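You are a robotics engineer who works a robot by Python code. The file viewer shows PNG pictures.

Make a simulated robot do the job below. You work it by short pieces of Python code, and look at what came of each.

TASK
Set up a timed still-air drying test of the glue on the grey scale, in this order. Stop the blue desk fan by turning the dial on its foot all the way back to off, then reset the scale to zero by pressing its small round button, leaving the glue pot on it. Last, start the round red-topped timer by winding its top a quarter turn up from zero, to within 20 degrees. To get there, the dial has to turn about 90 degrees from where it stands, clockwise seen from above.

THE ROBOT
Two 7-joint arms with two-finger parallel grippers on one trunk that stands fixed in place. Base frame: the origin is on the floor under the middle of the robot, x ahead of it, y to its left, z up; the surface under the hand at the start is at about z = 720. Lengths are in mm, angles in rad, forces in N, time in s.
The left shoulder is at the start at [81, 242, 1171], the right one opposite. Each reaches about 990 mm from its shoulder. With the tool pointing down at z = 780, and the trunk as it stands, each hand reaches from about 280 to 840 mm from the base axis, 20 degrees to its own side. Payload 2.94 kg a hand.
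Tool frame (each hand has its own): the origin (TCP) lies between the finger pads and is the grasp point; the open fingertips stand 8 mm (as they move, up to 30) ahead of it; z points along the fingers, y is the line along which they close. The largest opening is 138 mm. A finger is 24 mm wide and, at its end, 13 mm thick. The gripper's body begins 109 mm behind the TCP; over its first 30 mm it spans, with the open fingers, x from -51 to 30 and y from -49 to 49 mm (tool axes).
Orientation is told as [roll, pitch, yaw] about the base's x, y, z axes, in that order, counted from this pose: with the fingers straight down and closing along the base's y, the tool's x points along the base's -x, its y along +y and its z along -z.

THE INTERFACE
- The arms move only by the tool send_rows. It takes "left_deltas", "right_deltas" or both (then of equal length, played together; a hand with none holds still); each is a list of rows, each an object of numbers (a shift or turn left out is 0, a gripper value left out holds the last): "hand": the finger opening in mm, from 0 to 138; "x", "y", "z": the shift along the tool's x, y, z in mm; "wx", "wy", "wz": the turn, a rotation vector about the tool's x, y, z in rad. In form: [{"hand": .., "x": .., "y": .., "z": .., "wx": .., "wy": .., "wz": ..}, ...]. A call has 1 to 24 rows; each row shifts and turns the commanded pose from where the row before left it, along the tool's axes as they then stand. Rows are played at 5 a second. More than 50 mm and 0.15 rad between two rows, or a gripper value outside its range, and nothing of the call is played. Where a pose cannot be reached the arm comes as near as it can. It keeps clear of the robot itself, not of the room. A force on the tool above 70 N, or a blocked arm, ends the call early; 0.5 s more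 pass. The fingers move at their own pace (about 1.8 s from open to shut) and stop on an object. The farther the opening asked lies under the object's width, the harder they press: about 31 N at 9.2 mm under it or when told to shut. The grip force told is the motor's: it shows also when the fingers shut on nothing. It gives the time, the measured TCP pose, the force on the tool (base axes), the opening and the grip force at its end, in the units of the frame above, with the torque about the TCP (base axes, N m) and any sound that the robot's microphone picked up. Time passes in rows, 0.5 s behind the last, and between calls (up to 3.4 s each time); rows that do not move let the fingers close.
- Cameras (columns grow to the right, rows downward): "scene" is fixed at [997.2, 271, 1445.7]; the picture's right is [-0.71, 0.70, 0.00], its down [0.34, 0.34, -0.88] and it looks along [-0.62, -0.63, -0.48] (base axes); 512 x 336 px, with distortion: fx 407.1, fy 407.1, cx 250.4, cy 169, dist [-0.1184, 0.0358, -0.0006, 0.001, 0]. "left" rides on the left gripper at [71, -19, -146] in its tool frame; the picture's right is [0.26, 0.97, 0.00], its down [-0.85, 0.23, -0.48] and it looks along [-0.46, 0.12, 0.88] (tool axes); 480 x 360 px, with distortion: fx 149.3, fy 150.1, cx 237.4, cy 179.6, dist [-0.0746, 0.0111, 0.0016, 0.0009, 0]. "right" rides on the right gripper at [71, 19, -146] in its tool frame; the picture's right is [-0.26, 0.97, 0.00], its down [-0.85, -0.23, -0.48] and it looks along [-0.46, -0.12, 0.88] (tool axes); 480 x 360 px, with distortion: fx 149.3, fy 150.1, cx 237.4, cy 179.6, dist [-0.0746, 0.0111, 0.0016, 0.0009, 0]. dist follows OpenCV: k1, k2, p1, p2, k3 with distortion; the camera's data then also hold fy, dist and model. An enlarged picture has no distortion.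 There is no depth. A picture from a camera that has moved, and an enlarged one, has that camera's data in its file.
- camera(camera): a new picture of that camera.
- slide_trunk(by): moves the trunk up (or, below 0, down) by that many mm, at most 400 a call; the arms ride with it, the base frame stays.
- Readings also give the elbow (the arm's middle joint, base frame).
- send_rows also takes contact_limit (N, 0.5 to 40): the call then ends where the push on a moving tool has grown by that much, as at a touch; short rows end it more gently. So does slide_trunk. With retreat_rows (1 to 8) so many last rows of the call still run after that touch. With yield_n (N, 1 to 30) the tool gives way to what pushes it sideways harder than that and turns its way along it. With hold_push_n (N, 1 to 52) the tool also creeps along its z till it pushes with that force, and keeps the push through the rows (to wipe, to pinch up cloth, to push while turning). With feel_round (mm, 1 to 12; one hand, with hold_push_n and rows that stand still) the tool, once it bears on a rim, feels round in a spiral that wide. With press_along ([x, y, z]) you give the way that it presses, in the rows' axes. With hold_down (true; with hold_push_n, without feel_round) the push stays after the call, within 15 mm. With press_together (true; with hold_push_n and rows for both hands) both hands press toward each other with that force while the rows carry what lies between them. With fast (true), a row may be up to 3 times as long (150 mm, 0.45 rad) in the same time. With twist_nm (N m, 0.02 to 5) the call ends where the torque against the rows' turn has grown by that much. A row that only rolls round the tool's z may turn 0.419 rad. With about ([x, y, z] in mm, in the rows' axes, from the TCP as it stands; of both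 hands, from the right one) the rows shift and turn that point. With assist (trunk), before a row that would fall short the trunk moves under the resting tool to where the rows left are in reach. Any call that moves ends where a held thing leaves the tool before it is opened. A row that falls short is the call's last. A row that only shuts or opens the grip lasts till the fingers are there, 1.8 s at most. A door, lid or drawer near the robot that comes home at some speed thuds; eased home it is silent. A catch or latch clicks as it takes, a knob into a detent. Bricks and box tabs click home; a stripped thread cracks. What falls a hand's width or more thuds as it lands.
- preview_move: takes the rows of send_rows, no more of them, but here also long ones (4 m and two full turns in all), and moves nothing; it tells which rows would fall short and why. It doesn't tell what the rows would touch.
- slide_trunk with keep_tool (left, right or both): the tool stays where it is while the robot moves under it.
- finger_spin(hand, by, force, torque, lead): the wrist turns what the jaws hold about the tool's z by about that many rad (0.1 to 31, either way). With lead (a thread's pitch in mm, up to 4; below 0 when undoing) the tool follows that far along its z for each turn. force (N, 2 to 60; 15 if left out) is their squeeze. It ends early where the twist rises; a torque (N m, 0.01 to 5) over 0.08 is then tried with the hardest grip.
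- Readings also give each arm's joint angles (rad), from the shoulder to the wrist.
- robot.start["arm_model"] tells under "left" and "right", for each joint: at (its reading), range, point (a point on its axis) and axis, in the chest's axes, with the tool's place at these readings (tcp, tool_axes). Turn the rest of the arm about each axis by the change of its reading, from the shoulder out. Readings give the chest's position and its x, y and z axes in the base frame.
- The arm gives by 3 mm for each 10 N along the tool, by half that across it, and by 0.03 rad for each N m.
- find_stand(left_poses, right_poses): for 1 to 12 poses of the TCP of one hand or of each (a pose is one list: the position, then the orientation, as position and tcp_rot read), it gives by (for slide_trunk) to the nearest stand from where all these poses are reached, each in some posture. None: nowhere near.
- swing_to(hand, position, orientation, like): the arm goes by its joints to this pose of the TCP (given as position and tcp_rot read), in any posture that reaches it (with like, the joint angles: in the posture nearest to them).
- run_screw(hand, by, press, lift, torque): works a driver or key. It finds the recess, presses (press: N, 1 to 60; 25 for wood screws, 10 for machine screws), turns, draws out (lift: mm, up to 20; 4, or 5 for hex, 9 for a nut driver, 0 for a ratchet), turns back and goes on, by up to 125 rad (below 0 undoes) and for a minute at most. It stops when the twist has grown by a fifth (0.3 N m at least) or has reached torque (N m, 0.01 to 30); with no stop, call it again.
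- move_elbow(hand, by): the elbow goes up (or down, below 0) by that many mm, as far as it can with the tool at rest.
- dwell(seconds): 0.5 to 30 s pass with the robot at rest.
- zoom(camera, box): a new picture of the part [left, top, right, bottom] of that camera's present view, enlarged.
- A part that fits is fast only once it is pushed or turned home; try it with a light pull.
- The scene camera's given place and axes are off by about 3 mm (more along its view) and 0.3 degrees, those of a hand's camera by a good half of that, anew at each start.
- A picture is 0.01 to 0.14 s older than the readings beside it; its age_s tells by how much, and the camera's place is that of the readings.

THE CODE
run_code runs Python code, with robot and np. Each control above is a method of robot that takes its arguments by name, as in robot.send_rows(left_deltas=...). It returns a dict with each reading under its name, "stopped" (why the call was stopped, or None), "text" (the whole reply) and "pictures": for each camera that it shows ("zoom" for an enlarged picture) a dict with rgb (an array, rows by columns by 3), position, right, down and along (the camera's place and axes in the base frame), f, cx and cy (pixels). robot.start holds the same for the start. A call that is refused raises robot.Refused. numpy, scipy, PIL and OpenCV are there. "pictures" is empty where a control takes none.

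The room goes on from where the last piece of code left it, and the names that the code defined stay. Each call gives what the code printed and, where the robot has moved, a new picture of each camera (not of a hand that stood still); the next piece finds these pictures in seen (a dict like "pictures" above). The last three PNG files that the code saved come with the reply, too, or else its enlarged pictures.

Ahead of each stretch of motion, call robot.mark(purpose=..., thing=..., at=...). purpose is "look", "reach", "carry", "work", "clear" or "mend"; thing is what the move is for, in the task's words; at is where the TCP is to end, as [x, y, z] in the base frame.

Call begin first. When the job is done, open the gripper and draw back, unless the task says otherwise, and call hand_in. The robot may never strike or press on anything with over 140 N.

Request:
begin()

```text
The code runs in /workdir/runs/start0.
time: 0.0
left_position: [588.5, -0.3, 1065.1]
left_tcp_rot: [-0.001, -0.002, 0.001]
left_wrist_force: [0.6, 0.1, -0.2]
left_moment: [0.02, -0.05, 0.03]
left_opening: 137.8
left_grasp_force: 0.1
left_joint angles: [1.569, 0.536, -0.82, 1.672, 1.583, -2.007, 1.443]
left_elbow: [449.2, 300.6, 1171.1]
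right_position: [79.4, -689.6, 1044.5]
right_tcp_rot: [0.001, 0.0, -0.002]
right_wrist_force: [0.3, 0.3, 0.5]
right_moment: [0.01, -0.01, 0.02]
right_opening: 138.2
right_grasp_force: 0.0
right_joint angles: [1.88, 0.969, 1.543, 2.121, 1.206, 1.517, 0.421]
right_elbow: [355.0, -462.1, 1308.9]
trunk travel left (down, up): [-325.0, 409.0]
chest position: [36.1, -1.0, 1157.6]
chest axes: [[0.9947, 0.0, -0.1027], [0.0, 1.0, 0.0004], [0.1027, -0.0004, 0.9947]]
at 0 s; pictures: scene, right, left
```

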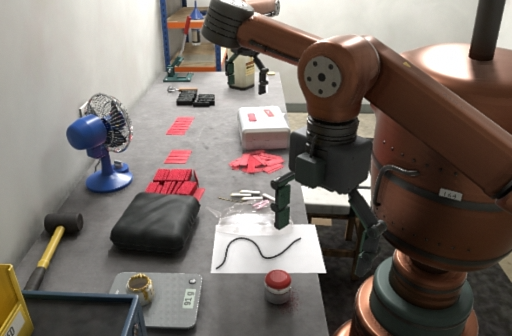

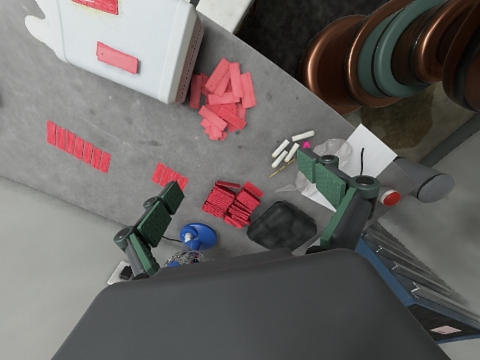

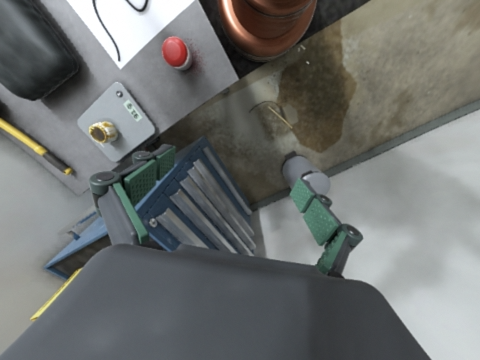

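```python
print(robot.start.keys())
for k,v in robot.start['pictures'].items():
    print(k,{a:(b if a!='rgb' else b.shape) for a,b in v.items()})
print(robot.start['arm_model'])
r=robot.zoom(camera='scene',box=[60,85,160,200])
print({a:(b if a!='rgb' else b.shape) for a,b in r['pictures']['zoom'].items()})
r=robot.zoom(camera='scene',box=[100,255,220,336])
r=robot.zoom(camera='scene',box=[240,255,320,320])
```

```text
dict_keys(['stopped', 'text', 'time', 'left_position', 'left_tcp_rot', 'left_wrist_force', 'left_moment', 'left_opening', 'left_grasp_force', 'left_joint angles', 'left_elbow', 'right_position', 'right_tcp_rot', 'right_wrist_force', 'right_moment', 'right_opening', 'right_grasp_force', 'right_joint angles', 'right_elbow', 'trunk travel left (down, up)', 'chest position', 'chest axes', 'pictures', 'arm_model'])
scene {'position': array([ 997.2,  271. , 1445.7]), 'right': array([-0.7136,  0.7006,  0.    ]), 'down': array([ 0.3352,  0.3414, -0.8781]), 'along': array([-0.6152, -0.6266, -0.4784]), 'f': 407.1, 'cx': 250.4, 'cy': 169.0, 'fy': 407.1, 'dist': array([-0.1184,  0.0358, -0.0006,  0.001 ,  0.    ]), 'model': 'radial', 'age_s': 0.037, 'rgb': (336, 512, 3)}
right {'position': array([   9.7, -670.1, 1190.2]), 'right': array([0.2624, 0.965 , 0.0012]), 'down': array([ 0.8485, -0.2313,  0.4758]), 'along': array([ 0.4595, -0.1239, -0.8795]), 'f': 149.3, 'cx': 237.4, 'cy': 179.6, 'fy': 150.1, 'dist': array([-0.0746,  0.0111,  0.0016,  0.0009,  0.    ]), 'model': 'radial', 'age_s': 0.035, 'rgb': (360, 480, 3)}
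left {'position': array([ 518.4,  -19.5, 1208.9]), 'right': array([-2.630e-01,  9.648e-01,  5.000e-04]), 'down': array([0.8488, 0.2311, 0.4755]), 'along': array([ 0.4586,  0.1255, -0.8797]), 'f': 149.3, 'cx': 237.4, 'cy': 179.6, 'fy': 150.1, 'dist': array([-0.0746,  0.0111,  0.0016,  0.0009,  0.    ]), 'model': 'radial', 'age_s': 0.045, 'rgb': (360, 480, 3)}
{'left': {'at': [1.5694, 0.53582, -0.81943, 1.6722, 1.58319, -2.008, 1.44321], 'range': [[-1.15192, 2.96706], [-0.40143, 2.56563], [-2.56563, 2.56563], [0.03491, 2.51327], [-2.86234, 2.86234], [-2.00713, 2.00713], [-3.00197, 3.00197]], 'point': [[19.9, 175.4, -3.0], [41.7, 242.9, 17.8], [150.9, 268.0, 25.5], [411.2, 298.8, 57.3], [450.4, 203.6, 108.8], [532.0, 0.9, 217.3], [537.6, 0.9, 162.5]], 'axis': [[0.0001, -0.9555, -0.2951], [0.001, -0.2951, 0.9555], [-0.9723, -0.2237, -0.0681], [0.1589, -0.4184, -0.8943], [-0.0722, 0.8984, -0.4332], [-0.9865, -0.1282, -0.1015], [-0.1023, 0.0002, 0.9948]], 'slides': [False, False, False, False, False, False, False], 'tcp': [558.3, 0.8, -38.4], 'tool_axes': [[-0.9948, -0.0009, -0.1023], [-0.0009, 1.0, -0.0003], [0.1023, -0.0002, -0.9948]]}, 'right': {'at': [1.87955, 0.96813, 1.54217, 2.11988, 1.20637, 1.51599, 0.42097], 'range': [[-1.15192, 2.96706], [-0.40143, 2.56563], [-2.56563, 2.56563], [0.03491, 2.51327], [-2.86234, 2.86234], [-2.00713, 2.00713], [-3.00197, 3.00197]], 'point': [[19.9, -174.5, -2.9], [40.7, -240.0, 24.4], [124.7, -298.5, 70.6], [301.6, -460.4, 180.9], [212.3, -532.8, 177.0], [27.2, -688.4, 145.0], [32.8, -688.5, 90.3]], 'axis': [[-0.0001, -0.9552, 0.2959], [0.3042, -0.2819, -0.9099], [0.7477, -0.5213, 0.4114], [0.2872, -0.3048, -0.9081], [-0.9009, -0.408, -0.148], [0.4064, -0.9127, 0.0423], [0.1027, -0.0004, -0.9947]], 'slides': [False, False, False, False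, False, False, False], 'tcp': [53.6, -688.5, -110.7], 'tool_axes': [[-0.9947, 0.0001, -0.1027], [0.0001, 1.0, -0.0004], [0.1027, -0.0004, -0.9947]]}}
{'position': array([ 997.2,  271. , 1445.7]), 'right': array([-0.7136,  0.7006,  0.    ]), 'down': array([ 0.3352,  0.3414, -0.8781]), 'along': array([-0.6152, -0.6266, -0.4784]), 'f': 1143.7, 'cx': 660.0, 'cy': 243.1, 'age_s': 0.031, 'rgb': (333, 512, 3)}
at 3 s; pictures: 002_zoom.png, 003_zoom.png, 004_zoom.png
```

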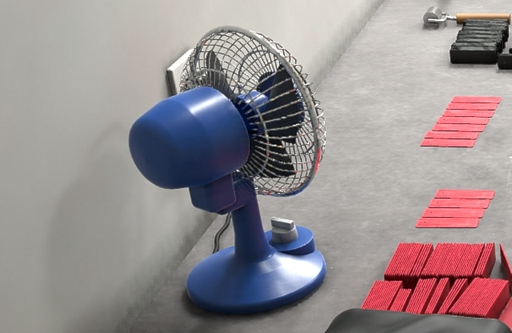

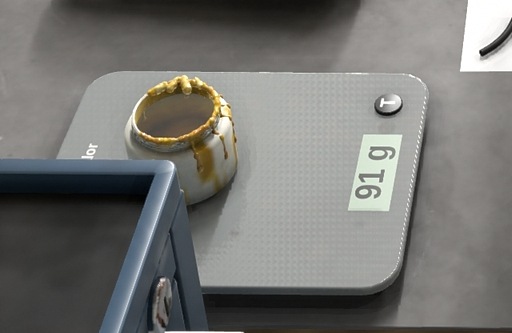

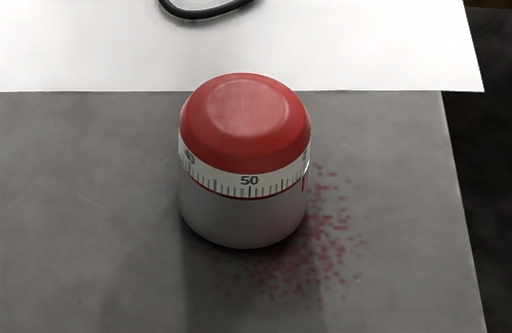

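```python
import cv2
from PIL import Image
from scipy.spatial.transform import Rotation as Rot
np.set_printoptions(precision=3,suppress=True)
def ray(p,u,v):
    fx=p['f']; fy=p.get('fy',fx)
    if 'dist' in p and p['dist'] is not None:
        K=np.array([[fx,0,p['cx']],[0,fy,p['cy']],[0,0,1.]])
        xy=cv2.undistortPointsIter(np.array([[[u,v]]],float),K,np.array(p['dist']),None,None,(3,100,1e-9))[0,0]
    else: xy=[(u-p['cx'])/fx,(v-p['cy'])/fy]
    d=xy[0]*p['right']+xy[1]*p['down']+p['along']
    return np.array(p['position'],float),d/np.linalg.norm(d)
def onz(p,u,v,z):
    o,d=ray(p,u,v); return o+d*(z-o[2])/d[2]
def proj(p,X):
    X=np.array(X,float)-p['position']
    c=np.array([X@p['right'],X@p['down'],X@p['along']])
    x,y=c[0]/c[2],c[1]/c[2]
    if 'dist' in p and p['dist'] is not None:
        k1,k2,p1,p2,k3=p['dist']; r2=x*x+y*y; s=1+k1*r2+k2*r2**2+k3*r2**3
        x,y=x*s+2*p1*x*y+p2*(r2+2*x*x), y*s+p1*(r2+2*y*y)+2*p2*x*y
    return np.array([p['f']*x+p['cx'],p.get('fy',p['f'])*y+p['cy']])
def tri(*obs):
    A=np.zeros((3,3));b=np.zeros(3);rs=[]
    for p,u,v in obs:
        o,d=ray(p,u,v);M=np.eye(3)-np.outer(d,d);A+=M;b+=M@o;rs.append((o,M))
    X=np.linalg.solve(A,b)
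    return X,[float(np.linalg.norm(M@(X-o))) for o,M in rs]
def zm(cam,box,name=None,scale=2):
    p=robot.zoom(camera=cam,box=box)['pictures']['zoom']
    if name:
        im=Image.fromarray(p['rgb']); im.resize((im.width*scale,im.height*scale),Image.LANCZOS).save(name)
    return p
S=robot.start['pictures']['scene'];R0=robot.start['pictures']['right'];L0=robot.start['pictures']['left']
print(tri((S,120,164),(R0,187,238)))
print(tri((S,278,277),(L0,175,50)))
print(tri((S,193,280),(L0,119,93)))
zs=zm('scene',[95,145,145,185],'a.png')
zr=zm('right',[160,210,230,280],'b.png')
zr2=zm('right',[100,170,290,300],'c.png')
```

```text
(array([ 431.018, -994.331,  766.754]), [9.692052870750802, 9.69205287075084])
(array([ 446.097, -196.996,  760.857]), [0.24604773262413462, 0.24604773262403262])
(array([ 580.031, -358.779,  732.031]), [2.716453927931218, 2.7164539279314077])
at 7 s; pictures: a.png, b.png, c.png
```

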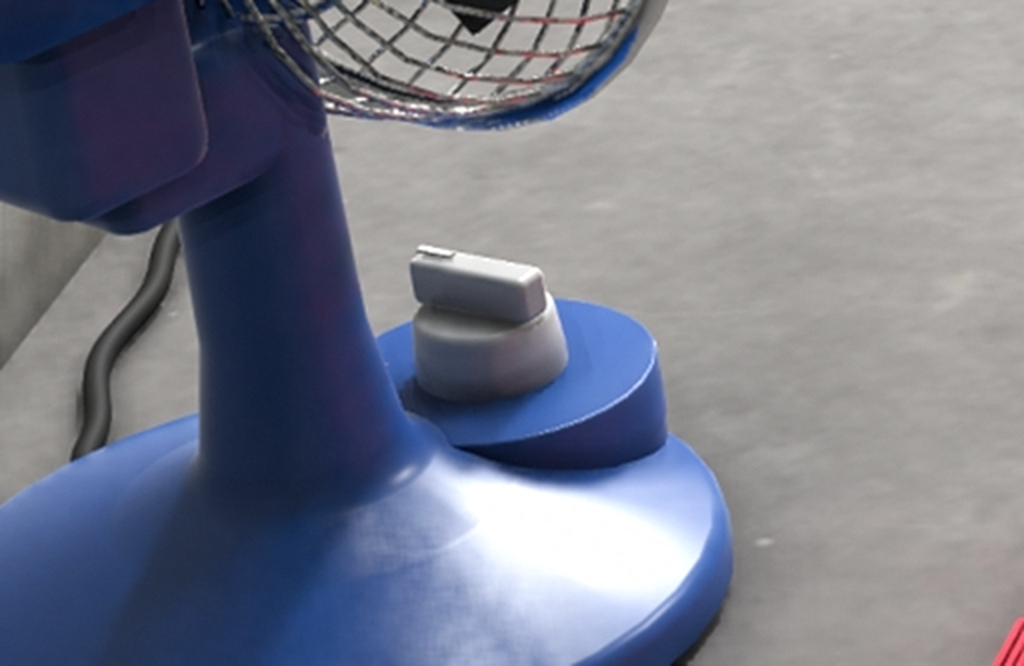

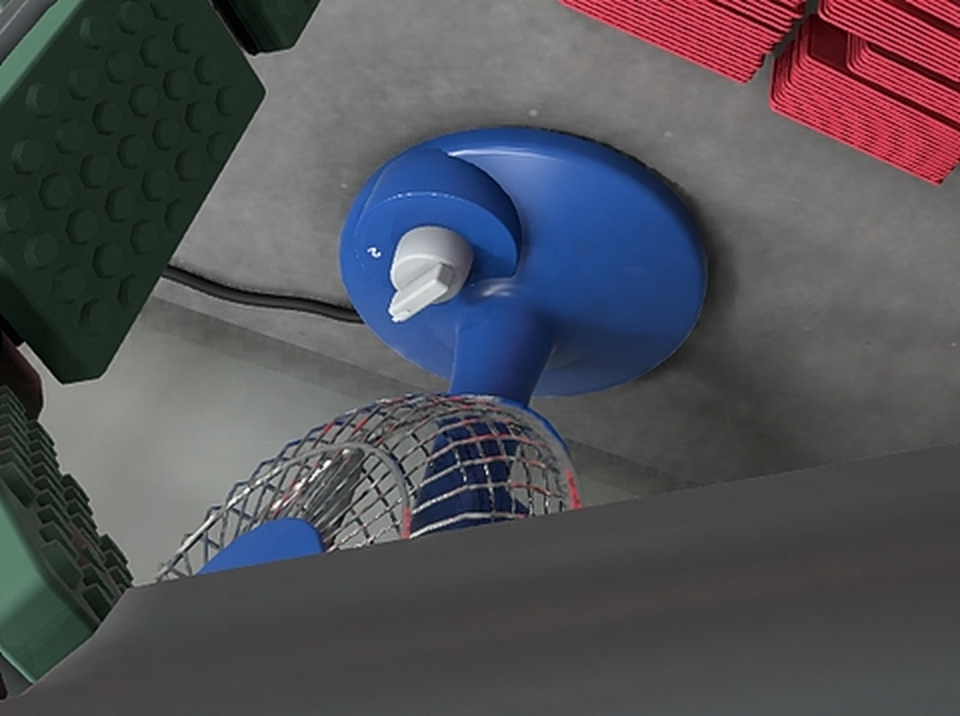

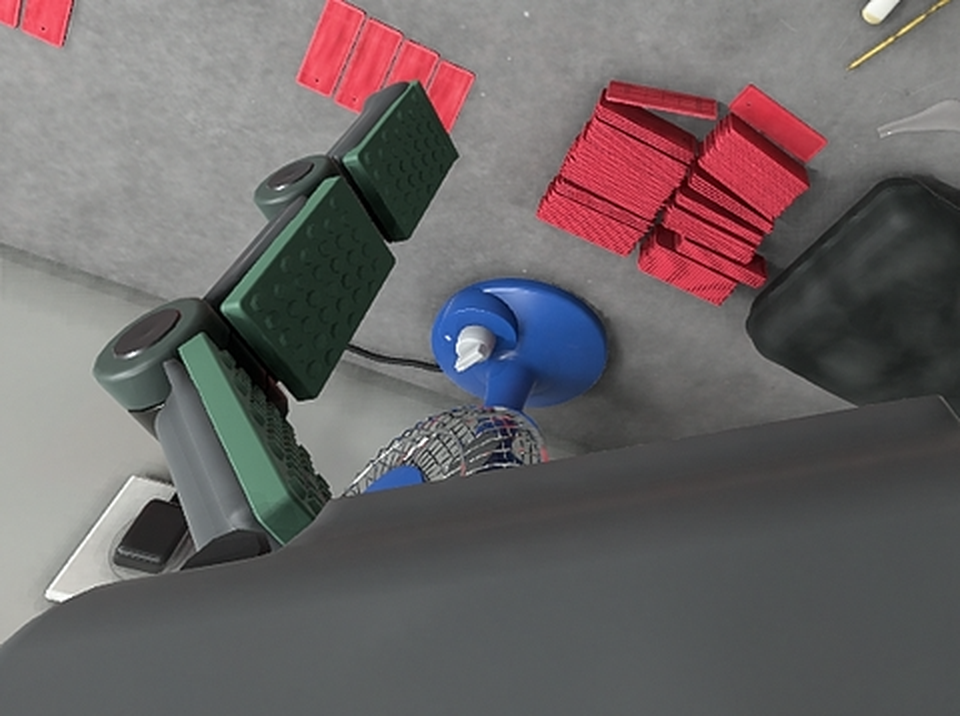

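```python
def t2(*obs): return tri(*[(p,(u-.5)/2,(v-.5)/2) for p,u,v in obs])
print('ptr',t2((zs,422,248),(zr,396,319)))
print('tail',t2((zs,536,268),(zr,443,266)))
for n,p in (('zs',zs),('zr',zr)): print(n,{a:b for a,b in p.items() if a!='rgb'},p['rgb'].shape)
zf=zm('scene',[55,85,165,200],'a.png')
zl=zm('left',[60,20,220,180],'b.png')
Image.fromarray(S['rgb']).resize((1536,1008),Image.LANCZOS).save('c.png')
```

```text
ptr (array([  441.759, -1006.918,   780.564]), [6.476883720734585, 6.47688372073474])
tail (array([ 426.009, -982.417,  775.845]), [2.9970763343826605, 2.997076334382614])
zs {'position': array([ 997.2,  271. , 1445.7]), 'right': array([-0.714,  0.701,  0.   ]), 'down': array([ 0.335,  0.341, -0.878]), 'along': array([-0.615, -0.627, -0.478]), 'f': 3325.2, 'cx': 1336.6, 'cy': 199.6, 'age_s': 0.044} (333, 512, 3)
zr {'position': array([   8.8, -670.9, 1191.8]), 'right': array([0.262, 0.965, 0.   ]), 'down': array([ 0.85 , -0.23 ,  0.475]), 'along': array([ 0.458, -0.124, -0.88 ]), 'f': 716.2, 'cx': 453.7, 'cy': -145.6, 'age_s': 0.019} (358, 480, 3)
at 10 s; pictures: a.png, b.png, c.png
```

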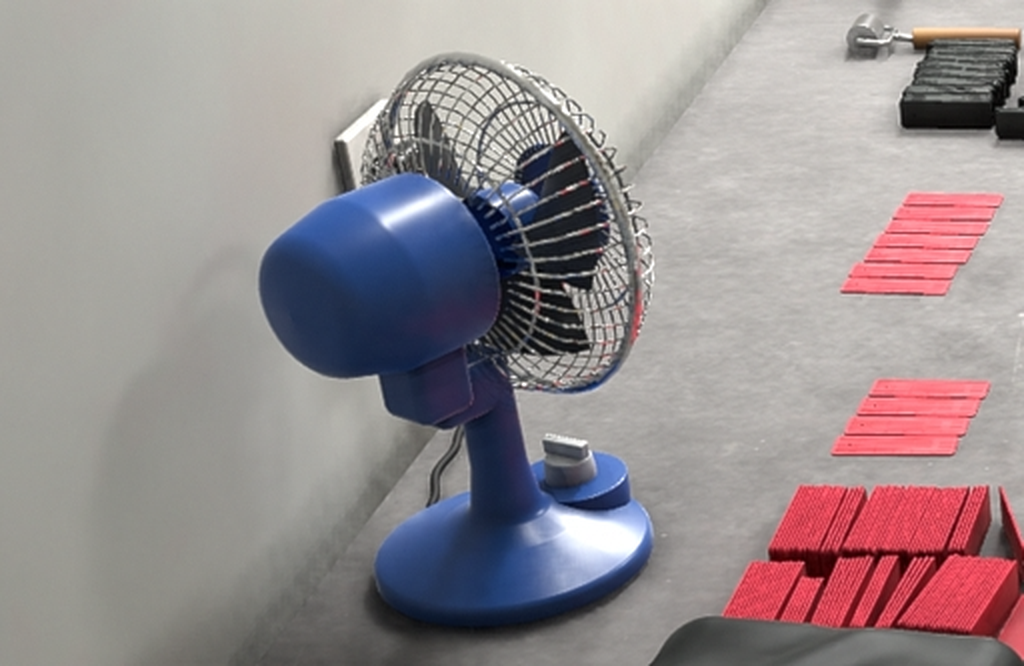

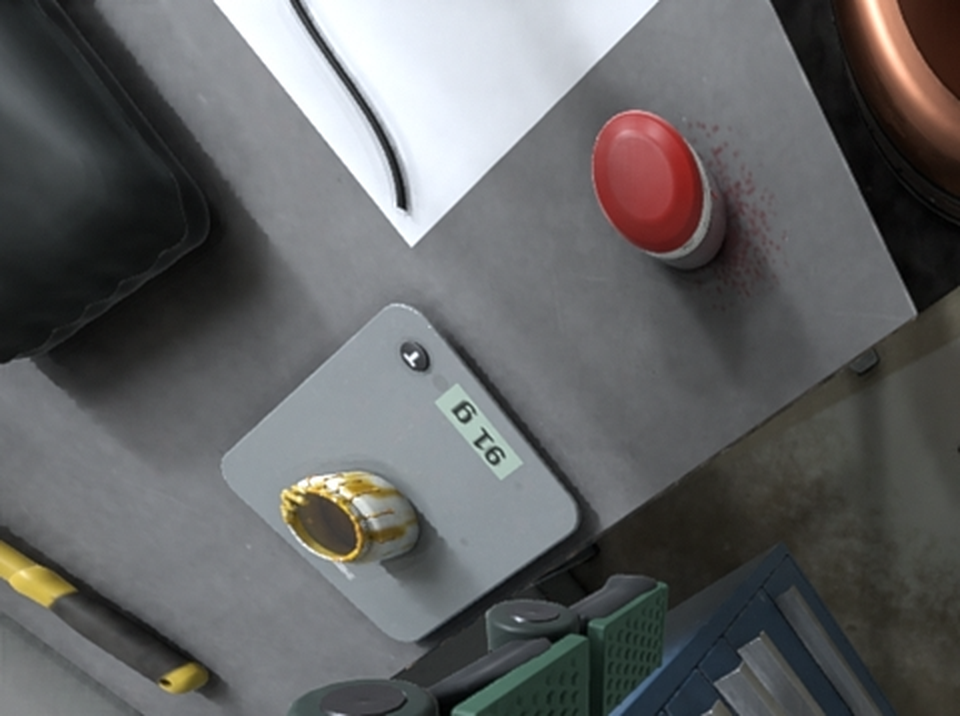

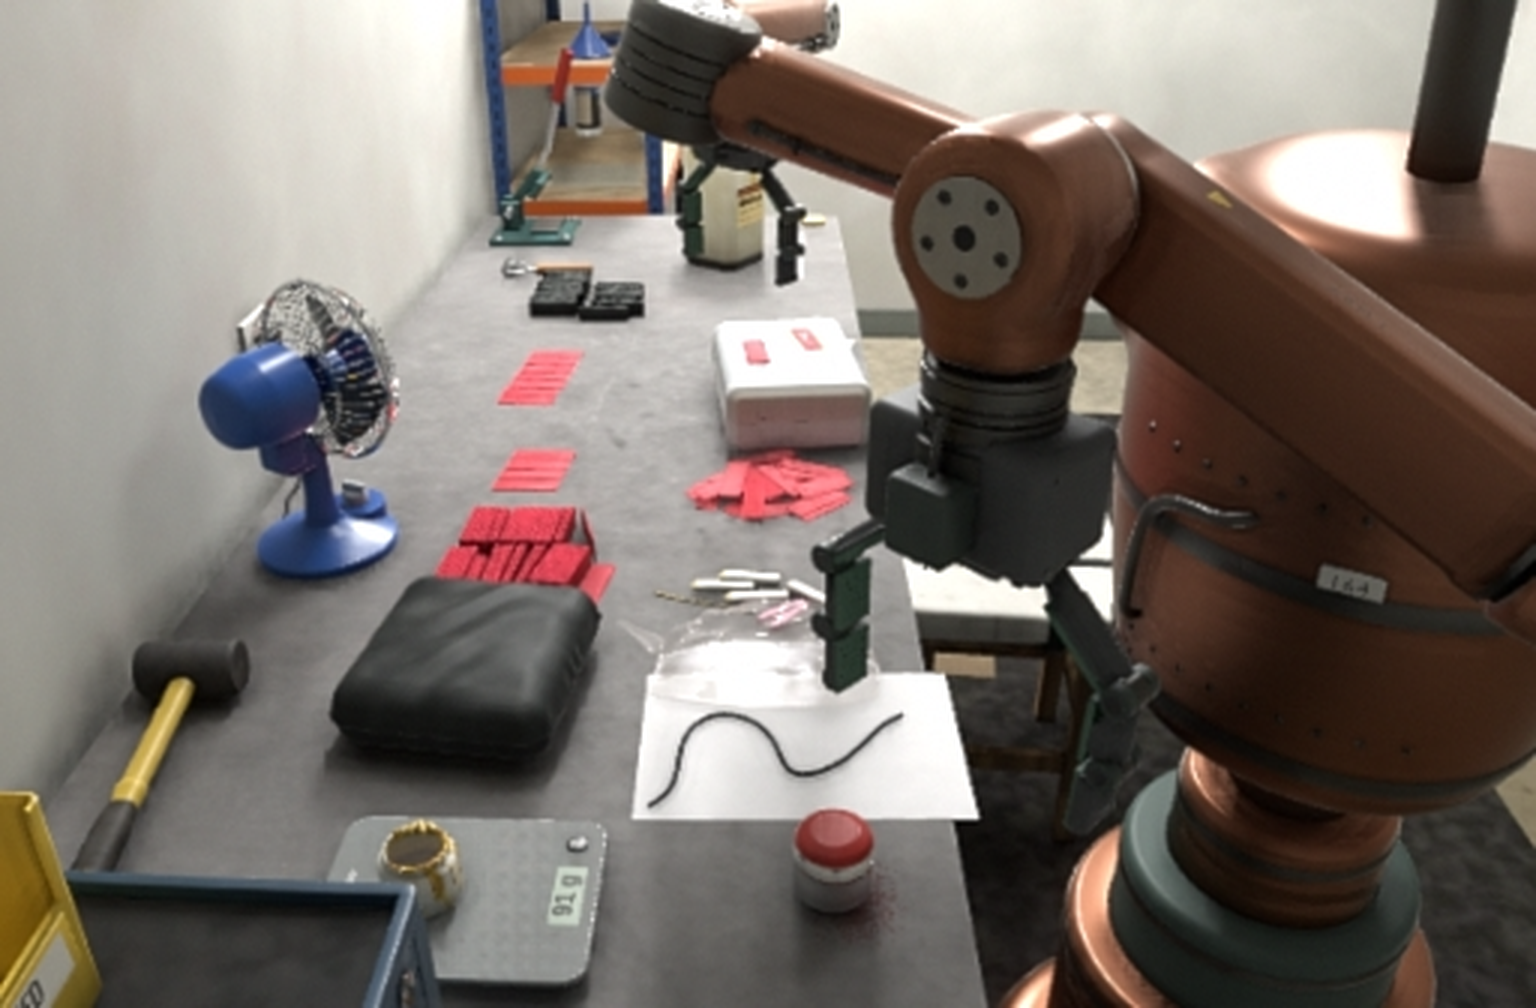

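```python
zf=zm('scene',[70,88,150,158],'a.png',3)
zr3=zm('right',[176,222,212,258],'b.png',2)
zb=zm('scene',[80,150,140,200],'c.png',2)
```

```text
at 14 s; pictures: a.png, b.png, c.png
```

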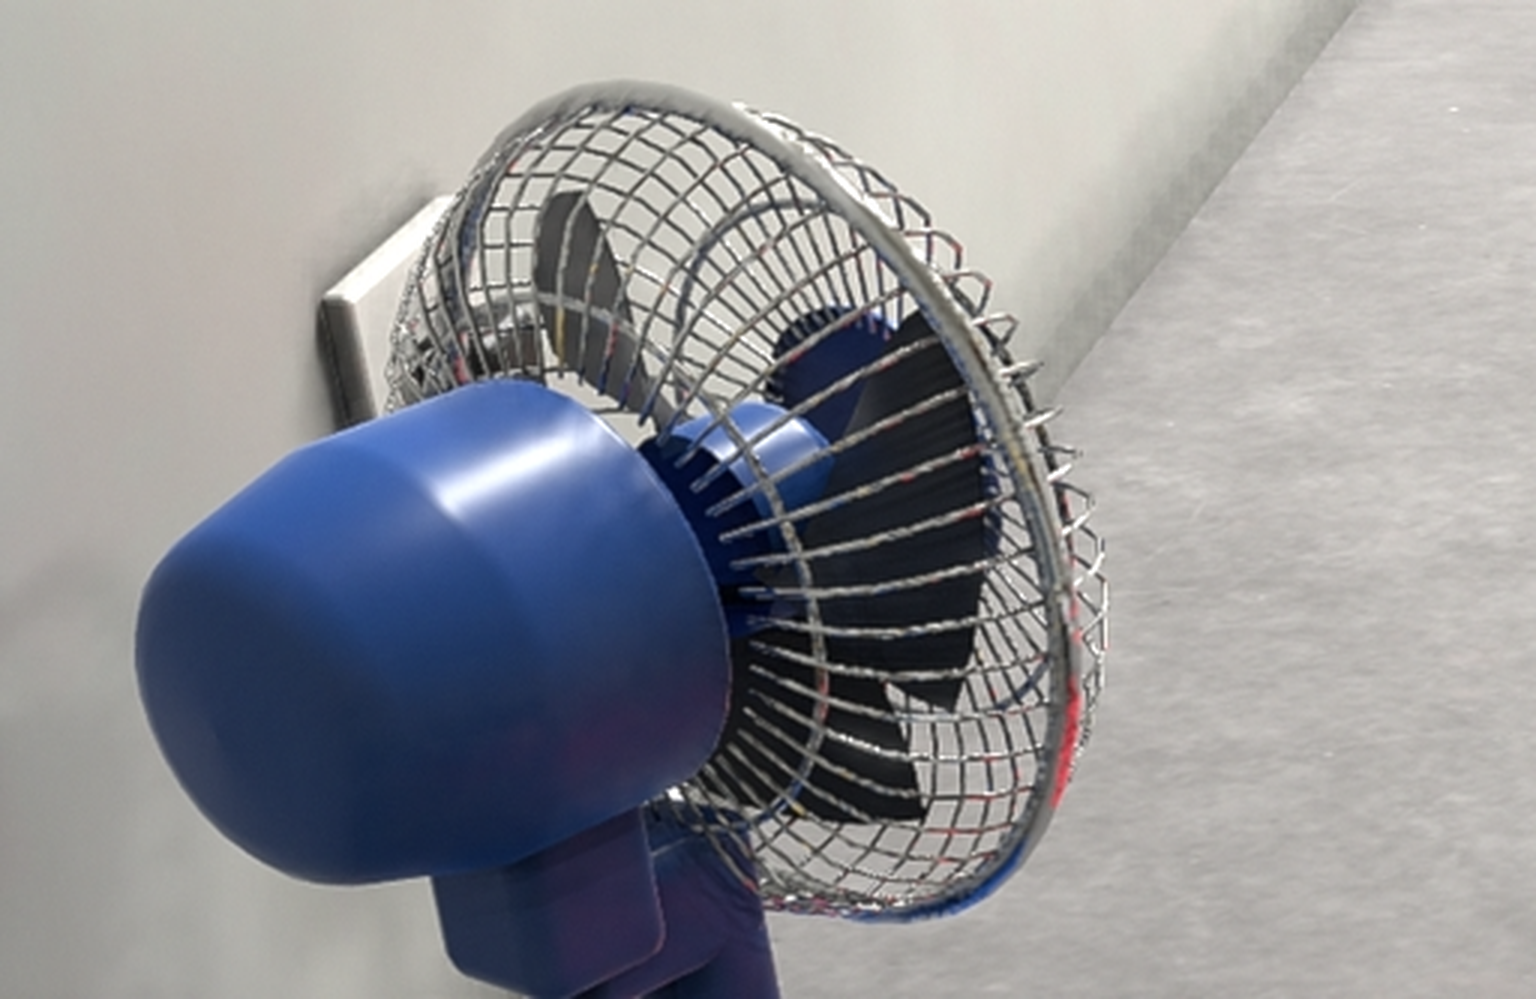

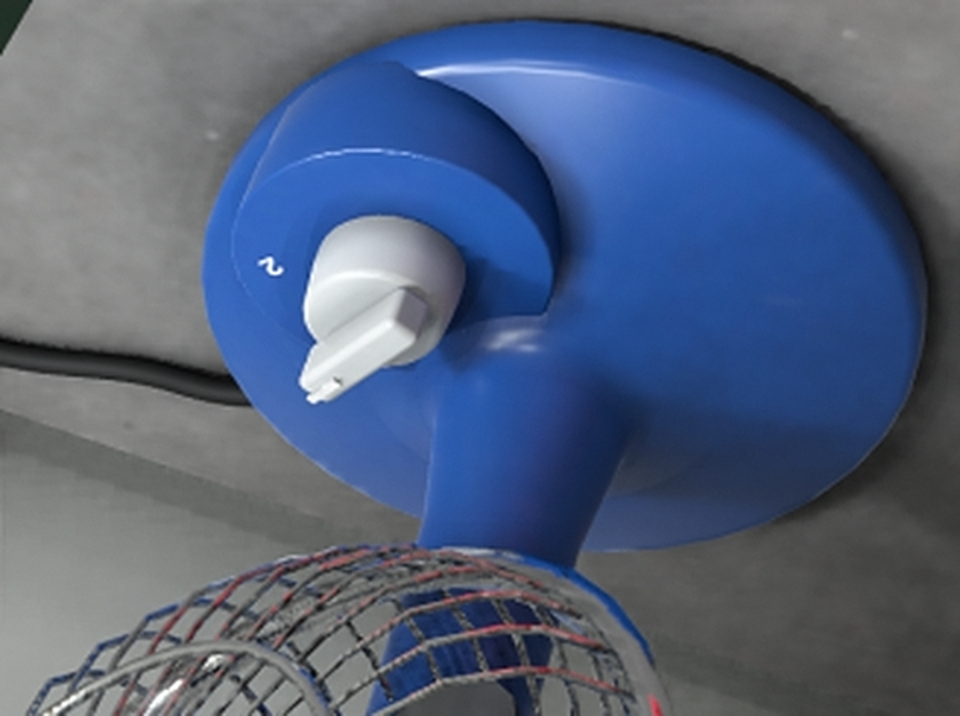

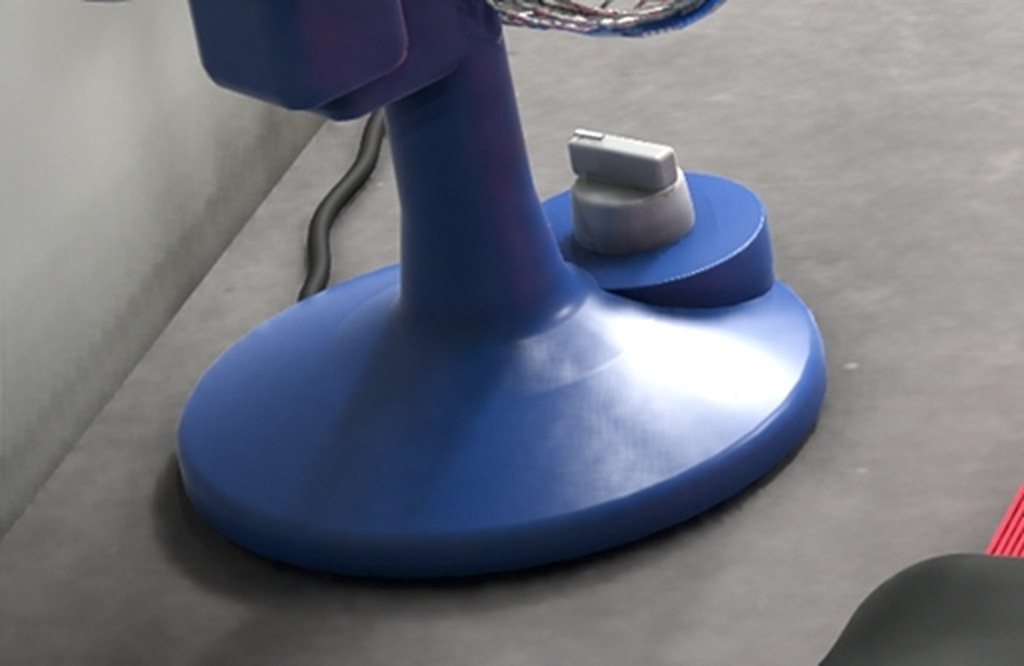

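```python
from scipy.optimize import least_squares
def px(pts,s): return (np.array(pts,float)+.5)/s-.5
def fitc(p,pts,z):
    P=np.array([onz(p,u,v,z)[:2] for u,v in pts])
    f=lambda a:np.linalg.norm(P-a[:2],axis=1)-a[2]
    r=least_squares(f,[*P.mean(0),30]);return r.x,np.std(r.fun)
seatR=px([(233,240),(245,200),(290,165),(360,150),(430,158),(500,190),(545,240),(555,280),(545,312),(245,290)],2)
seatS=px([(545,205),(690,173),(735,181),(762,203),(766,220),(750,246),(700,270),(650,284),(605,289)],2)
for z in (745,750,755,760): print(z,fitc(zr3,seatR,z),fitc(zb,seatS,z))
baseS=px([(185,490),(220,535),(300,567),(400,579),(500,572),(600,552),(700,513),(780,460),(823,400)],2)
baseR=px([(400,35),(520,20),(640,28),(750,66),(850,135),(915,225)],2)
for z in (715,720,725): print(z,fitc(zb,baseS,z),fitc(zr3,baseR,z))
ring=px([(620,92),(560,110),(500,160),(465,230),(455,290),(700,108),(780,150),(870,225),(950,320),(1020,440),(1058,580),(1066,700),(1045,820),(990,890),(900,917)],3)
def ringfit(a,dist):
    pass
def circ(c,az,el,r,n=200):
    nn=np.array([np.cos(az)*np.cos(el),np.sin(az)*np.cos(el),np.sin(el)])
    e1=np.cross([0,0,1],nn);e1/=np.linalg.norm(e1);e2=np.cross(nn,e1)
    t=np.linspace(0,2*np.pi,n);return c+r*(np.outer(np.cos(t),e1)+np.outer(np.sin(t),e2)),nn,e1,e2
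def res(a,r):
    c=a[:3];_,nn,e1,e2=circ(c,a[3],a[4],r);o=[]
    for u,v in ring:
        O,d=ray(zf,u,v);X=O+d*((c-O)@nn)/(d@nn);o.append(np.linalg.norm(X-c)-r)
    return o
for r in (85,90,95,100):
    q=least_squares(res,[440,-990,930,np.radians(190),0.2],args=(r,));print(r,q.x[:3],np.degrees(q.x[3:]),np.std(q.fun))
```

```text
745 (array([  451.022, -1007.954,    36.012]), np.float64(0.1509343429900666)) (array([ 431.035, -994.835,   33.968]), np.float64(0.42838538308520613))
750 (array([  446.073, -1004.182,    35.609]), np.float64(0.1492452836459334)) (array([ 435.075, -985.803,   33.726]), np.float64(0.4253285443305395))
755 (array([  441.125, -1000.41 ,    35.206]), np.float64(0.14755622430182813)) (array([ 439.115, -976.77 ,   33.483]), np.float64(0.4222717055758337))
760 (array([ 436.176, -996.638,   34.803]), np.float64(0.14586716495772575)) (array([ 443.155, -967.737,   33.241]), np.float64(0.41921486682110126))
715 (array([ 485.296, -976.416,   83.915]), np.float64(0.1704960399073486)) (array([ 496.819, -989.731,   85.035]), np.float64(0.3754026590310546))
720 (array([ 488.799, -967.88 ,   83.341]), np.float64(0.16932937752944896)) (array([ 491.701, -986.387,   84.143]), np.float64(0.37146597007310617))
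725 (array([ 492.302, -959.345,   82.767]), np.float64(0.16816271515155778)) (array([ 486.584, -983.044,   83.252]), np.float64(0.3675292811151473))
85 [ 553.612 -743.289 1024.292] [194.41    0.002] 0.5725683513496744
90 [ 527.519 -802.953  999.503] [194.41    0.002] 0.6062488425617976
95 [ 501.426 -862.617  974.714] [194.41    0.002] 0.6399293338722969
100 [ 475.332 -922.281  949.925] [194.41    0.002] 0.6736098250535919
at 14 s; pictures: none, as the robot has not moved
```

```python
zt=753.5
c,_=fitc(zr3,seatR,zt);print('seat',c)
m=onz(zr3,*px([(271,267)],2)[0],zt);d=m[:2]-c[:2];print('mark2',np.degrees(np.arctan2(d[1],d[0])),np.linalg.norm(d))
for z in (774,778,782):
    a=onz(zr3,*px([(313,398)],2)[0],z);b=onz(zr3,*px([(410,325)],2)[0],z);d=a-b
    print(z,a,b,(a+b)/2,np.degrees(np.arctan2(d[1],d[0])),np.linalg.norm(d))
cs,_=fitc(zb,seatS,zt);print(cs)
for z in (774,778,782):
    a=onz(zb,*px([(575,132)],2)[0],z);b=onz(zb,*px([(670,152)],2)[0],z);d=a-b
    print(z,a,b,(a+b)/2,np.degrees(np.arctan2(d[1],d[0])),np.linalg.norm(d))
kb=px([(574,232),(585,248),(620,255),(660,250),(688,234),(694,218)],2);print('knob base',fitc(zb,kb,zt))
kb=px([(317,255),(340,225),(385,215),(430,225),(460,255),(464,280)],2);print('knob base',fitc(zr3,kb,zt))
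# front dome rings
def onplane(p,u,v,c,nn):
    O,d=ray(p,u,v);return O+d*((c-O)@nn)/(d@nn)
cc=np.array([451.2,-977.5,927.]);nn=np.array([np.cos(np.radians(194.4)),np.sin(np.radians(194.4)),0])
for name,pts in (('mid',[(820,205),(760,210),(710,250),(683,320),(1050,660),(1000,705)]),('hub',[(775,370),(790,330),(830,310),(880,320)]),('rear',[(540,297),(620,325),(720,410),(790,530),(820,650),(815,740),(770,820)])):
    pts=px(pts,3)
    f=lambda a:[np.linalg.norm(onplane(zf,u,v,cc+a[0]*nn,nn)-cc-a[0]*nn)-a[1] for u,v in pts]
    q=least_squares(f,[30,60]);print(name,q.x,np.std(q.fun))
# silhouette points of front wires
for n,pts,z in (('stack top',[(472,507),(575,508),(585,548),(447,550)],750),('flat cards',[(520,451),(577,451),(558,490),(492,490)],721),('box top',[(722,320),(835,318),(868,390),(728,392)],830),('box foot',[(728,450),(862,447)],720),('wall foot',[(150,660),(430,285)],720),('edge',[(905,570),(970,900),(840,220)],720),('pouch',[(420,580),(590,590),(545,735),(335,705)],760)):
    print(n,[onz(S,*px([q],3)[0],z).round() for q in pts])
zg=zm('scene',[250,100,410,290],'a.png',3)
zg2=zm('scene',[190,0,310,110],'b.png',3)
```

```text
seat [  442.609 -1001.542    35.327]
mark2 -103.26064339498453 27.380803122330295
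774 [  456.31  -1020.293   774.   ] [ 440.481 -990.373  774.   ] [  448.396 -1005.333   774.   ] -62.119066496346 33.849383077228445
778 [  452.026 -1016.948   778.   ] [ 436.348 -987.314  778.   ] [  444.187 -1002.131   778.   ] -62.119066496346 33.52531047715931
782 [  447.741 -1013.603   782.   ] [ 432.215 -984.255  782.   ] [ 439.978 -998.929  782.   ] -62.119066496346 33.201237877090044
[ 437.903 -979.48    33.556]
774 [  439.279 -1006.727   774.   ] [ 426.526 -977.439  774.   ] [ 432.902 -992.083  774.   ] -66.47006840911918 31.944088482101733
778 [ 442.601 -999.119  778.   ] [ 429.924 -970.005  778.   ] [ 436.263 -984.562  778.   ] -66.47006840911934 31.753860174928086
782 [ 445.924 -991.51   782.   ] [ 433.323 -962.57   782.   ] [ 439.623 -977.04   782.   ] -66.47006840911908 31.56363186775478
knob base (array([ 438.506, -981.078,   15.931]), np.float64(0.35219044828048574))
knob base (array([  443.032, -1002.202,    16.148]), np.float64(0.23148191637491872))
mid [37.53  66.695] 0.908009263755848
hub [41.758 39.675] 0.31100886174933123
rear [ 95.515 160.691] 29.049904720098628
stack top [array([ 341., -878.,  750.]), array([ 254., -788.,  750.]), array([ 303., -705.,  750.]), array([ 418., -811.,  750.])]
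flat cards [array([  178., -1016.,   721.]), array([ 122., -961.,  721.]), array([ 209., -887.,  721.]), array([ 270., -946.,  721.])]
box top [array([-169., -980.,  830.]), array([-294., -869.,  830.]), array([-122., -657.,  830.]), array([  10., -778.,  830.])]
box foot [array([ -28., -820.,  720.]), array([-166., -699.,  720.])]
wall foot [array([ 741., -882.,  720.]), array([ -120., -1742.,   720.])]
edge [array([  43., -452.,  720.]), array([395., -98., 720.]), array([-1009., -1495.,   720.])]
pouch [array([ 481., -761.,  760.]), array([ 363., -618.,  760.]), array([ 538., -457.,  760.]), array([ 654., -626.,  760.])]
at 17 s; pictures: a.png, b.png
```

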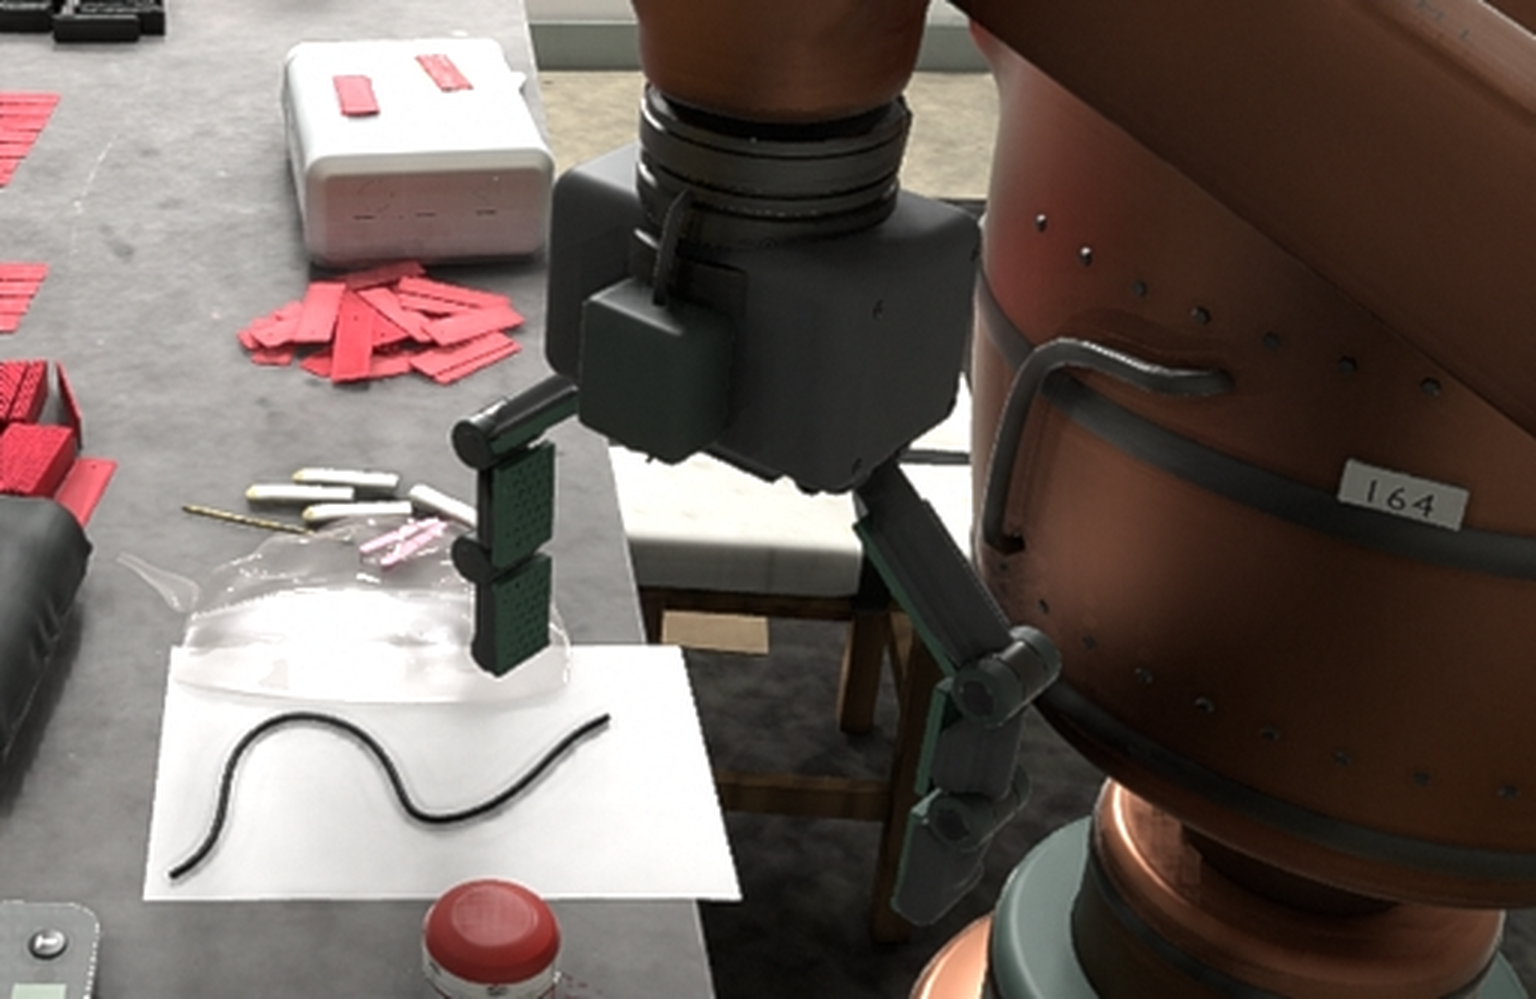

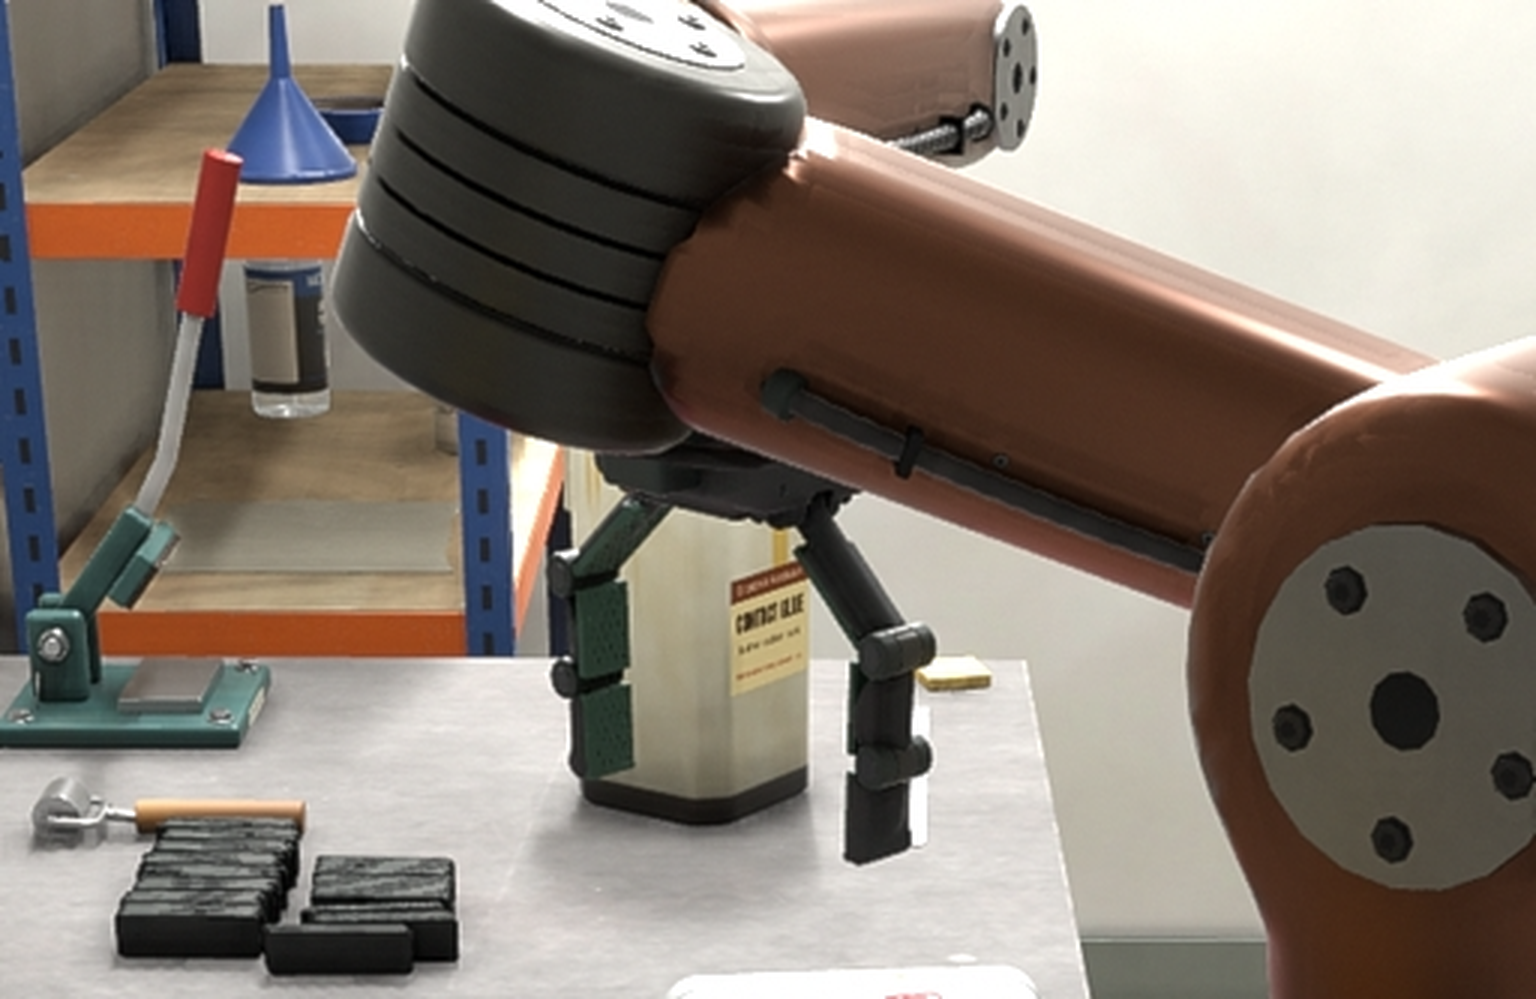

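```python
RZ=np.diag([-1.,1,-1])
def R_of(rpy): return Rot.from_euler('xyz',rpy).as_matrix()@RZ
def rpy_of(R): return Rot.from_matrix(R@RZ).as_euler('xyz')
def Rha(h,a,up=False):
    R=R_of([0,-np.radians(90-a),np.radians(h)])
    return R@np.diag([-1.,-1,1]) if up else R
RL=R_of(robot.start['left_tcp_rot']);PL=np.array(robot.start['left_position'])
for q in ([71,-19,-146],[-51,0,-109],[-30,60,-150],[0,69,8],[0,-69,8]): print(q,proj(zg,PL+RL@q)*3)
K=np.array([442.6,-1001.5,775.]);ff=np.array([np.cos(np.radians(194.4)),np.sin(np.radians(194.4)),0])
RC=np.array([*(K-12*ff)[:2],927.])
prof=np.array([(0,46),(25,45),(67,38),(85,31),(98,19),(105,5),(109,0),(105,-5),(98,-22),(85,-35),(60,-45),(0,-48)],float)
import matplotlib.path as mp
def sd_cage(P):
    d=P-RC;a=d@ff;r=np.linalg.norm(d-np.outer(a,ff),axis=1);Q=np.c_[r,a];best=np.full(len(P),1e9)
    for i in range(len(prof)-1):
        A,B=prof[i],prof[i+1];t=np.clip((Q-A)@(B-A)/((B-A)@(B-A)),0,1);best=np.minimum(best,np.linalg.norm(Q-A-np.outer(t,B-A),axis=1))
    return np.where(mp.Path(prof).contains_points(Q),-best,best)
def box(x,y,z,s=6):
    g=[np.linspace(a,b,max(2,int((b-a)/s)+1)) for a,b in (x,y,z)]
    return np.array(np.meshgrid(*g)).reshape(3,-1).T
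def grip_pts(w=30,side=1):
    return {'fing':np.vstack([box((-12,12),(-w/2-14,w/2+14),(-5,30)),box((-15,15),(-w/2-22,w/2+22),(-109,-5))]),
      'body':np.vstack([box((-30,30),(-49,49),(-139,-109)),box((-51,-30),(-25,25),(-165,-109)),box((-32,32),(-65,65),(-195,-130)),box((-45,45),(-45,45),(-300,-195),12)]),
      'cam':box((30,90),(side*19-22,side*19+22),(-170,-130))}
G=grip_pts()
def tcp_for(h,a,up=False,over=8,zlow=770):
    R=Rha(h,a,up);hd=np.array([np.cos(np.radians(h)),np.sin(np.radians(h)),0])
    low=np.array([K[0],K[1],zlow])+hd*over
    return low-R@np.array([-12 if up else 12,0,30]),R
for up in (False,True):
  for a in (10,15,20,25,30,35,40):
    s=''
    for h in (-62,-50,-40,-20,0):
        p,R=tcp_for(h,a,up);s+=' | %d: '%h+' '.join('%3.0f'%sd_cage(p+v@R.T).min() for v in G.values())
    print(up,a,s,' low',[round((p+v@R.T)[:,2].min()) for v in G.values()])
for a in (20,30):
  for hs in ((-62,-40,-22),(-62,-15),(-62,-5)):
    poses=[[*tcp_for(h,a)[0],*rpy_of(tcp_for(h,a)[1])] for h in hs]
    r=robot.find_stand(right_poses=[list(map(float,q)) for q in poses]);print(a,hs,r['text'])
```

```text
[71, -19, -146] [841.128 169.699]
[-51, 0, -109] [611.155 464.044]
[-30, 60, -150] [886.011 374.998]
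[0, 69, 8] [903.005 860.204]
[0, -69, 8] [519.092 642.551]
Traceback (most recent call last):
  File "code7", line 12, in <module>
    import matplotlib.path as mp
ModuleNotFoundError: No module named 'matplotlib'
at 17 s; pictures: none, as the robot has not moved
```

```python
def sd_cage(P):
    d=P-RC;a=d@ff;r=np.linalg.norm(d-np.outer(a,ff),axis=1);Q=np.c_[r,a];best=np.full(len(P),1e9);ins=np.ones(len(P),bool)
    for i in range(len(prof)-1):
        A,B=prof[i],prof[i+1];e=B-A;t=np.clip((Q-A)@e/(e@e),0,1);best=np.minimum(best,np.linalg.norm(Q-A-np.outer(t,e),axis=1))
        ins&=(e[0]*(Q-A)[:,1]-e[1]*(Q-A)[:,0])<0
    return np.where(ins,-best,best)
def box(x,y,z,s=6):
    g=[np.linspace(a,b,max(2,int((b-a)/s)+1)) for a,b in (x,y,z)]
    return np.array(np.meshgrid(*g)).reshape(3,-1).T
def grip_pts(w=30,side=1):
    return {'fing':np.vstack([box((-12,12),(-w/2-14,w/2+14),(-5,30)),box((-15,15),(-w/2-22,w/2+22),(-109,-5))]),
      'body':np.vstack([box((-30,30),(-49,49),(-139,-109)),box((-51,-30),(-25,25),(-165,-109)),box((-32,32),(-65,65),(-195,-130)),box((-45,45),(-45,45),(-300,-195),12)]),
      'cam':box((30,90),(side*19-22,side*19+22),(-170,-130))}
G=grip_pts()
def tcp_for(h,a,up=False,over=8,zlow=770):
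    R=Rha(h,a,up);hd=np.array([np.cos(np.radians(h)),np.sin(np.radians(h)),0])
    low=np.array([K[0],K[1],zlow])+hd*over
    return low-R@np.array([-12 if up else 12,0,30]),R
for up in (False,True):
  for a in (10,15,20,25,30,35,40):
    s=''
    for h in (-62,-50,-40,-20,0):
        p,R=tcp_for(h,a,up);s+=' | %d: '%h+' '.join('%3.0f'%sd_cage(p+v@R.T).min() for v in G.values())
    print(up,a,s,' low',[round((p+v@R.T)[:,2].min()) for v in G.values()])
for a in (20,30):
  for hs in ((-62,-40,-22),(-62,-15),(-62,-5)):
    poses=[[*tcp_for(h,a)[0],*rpy_of(tcp_for(h,a)[1])] for h in hs]
    r=robot.find_stand(right_poses=[list(map(float,q)) for q in poses]);print(a,hs,r['text'])
```

```text
False 10  | -62:  18  34 107 | -50:  19  44 113 | -40:  20  53 120 | -20:  23  70 133 | 0:  24  85 144  low [770, 776, 721]
False 15  | -62:  15  23  96 | -50:  16  33 103 | -40:  17  42 111 | -20:  21  60 124 | 0:  23  75 136  low [770, 789, 736]
False 20  | -62:  10  12  86 | -50:  12  21  93 | -40:  13  31 101 | -20:  17  50 115 | 0:  22  65 128  low [770, 801, 751]
False 25  | -62:   5   0  74 | -50:   7  10  82 | -40:   9  19  90 | -20:  14  39 105 | 0:  19  55 120  low [770, 812, 767]
False 30  | -62:   0 -12  63 | -50:   2   1  71 | -40:   4   8  79 | -20:  11  28  95 | 0:  16  44 111  low [770, 824, 782]
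False 35  | -62:  -7 -25  51 | -50:  -4 -13  60 | -40:   0  -2  68 | -20:   7  17  85 | 0:  12  32 102  low [770, 835, 798]
False 40  | -62: -15 -35  39 | -50: -11 -22  49 | -40:  -6 -13  56 | -20:   1   6  74 | 0:   7  20  92  low [770, 846, 813]
True 10  | -62:  18  47  40 | -50:  19  55  52 | -40:  20  63  62 | -20:  23  78  83 | 0:  24  93  96  low [770, 756, 839]
True 15  | -62:  15  36  28 | -50:  16  44  40 | -40:  17  52  51 | -20:  21  68  71 | 0:  23  84  83  low [770, 768, 852]
True 20  | -62:  10  25  16 | -50:  12  32  28 | -40:  13  41  40 | -20:  17  57  60 | 0:  22  75  71  low [770, 781, 864]
True 25  | -62:   5  13   5 | -50:   7  21  18 | -40:   9  29  28 | -20:  14  46  47 | 0:  19  65  57  low [770, 793, 876]
True 30  | -62:   0   2  -5 | -50:   2  10   8 | -40:   4  18  18 | -20:  11  35  34 | 0:  16  54  43  low [770, 806, 886]
True 35  | -62:  -7  -9 -13 | -50:  -4  -2  -2 | -40:   0   6   7 | -20:   7  24  21 | 0:  12  43  29  low [770, 818, 896]
True 40  | -62: -15 -21 -19 | -50: -11 -14 -10 | -40:  -6  -6  -3 | -20:   1  13   8 | 0:   7  32  14  low [770, 829, 905]
20 (-62, -40, -22) by: -300.0
20 (-62, -15) by: -300.0
20 (-62, -5) by: None
30 (-62, -40, -22) by: -200.0
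30 (-62, -15) by: None
30 (-62, -5) by: None
at 21 s; pictures: scene
```

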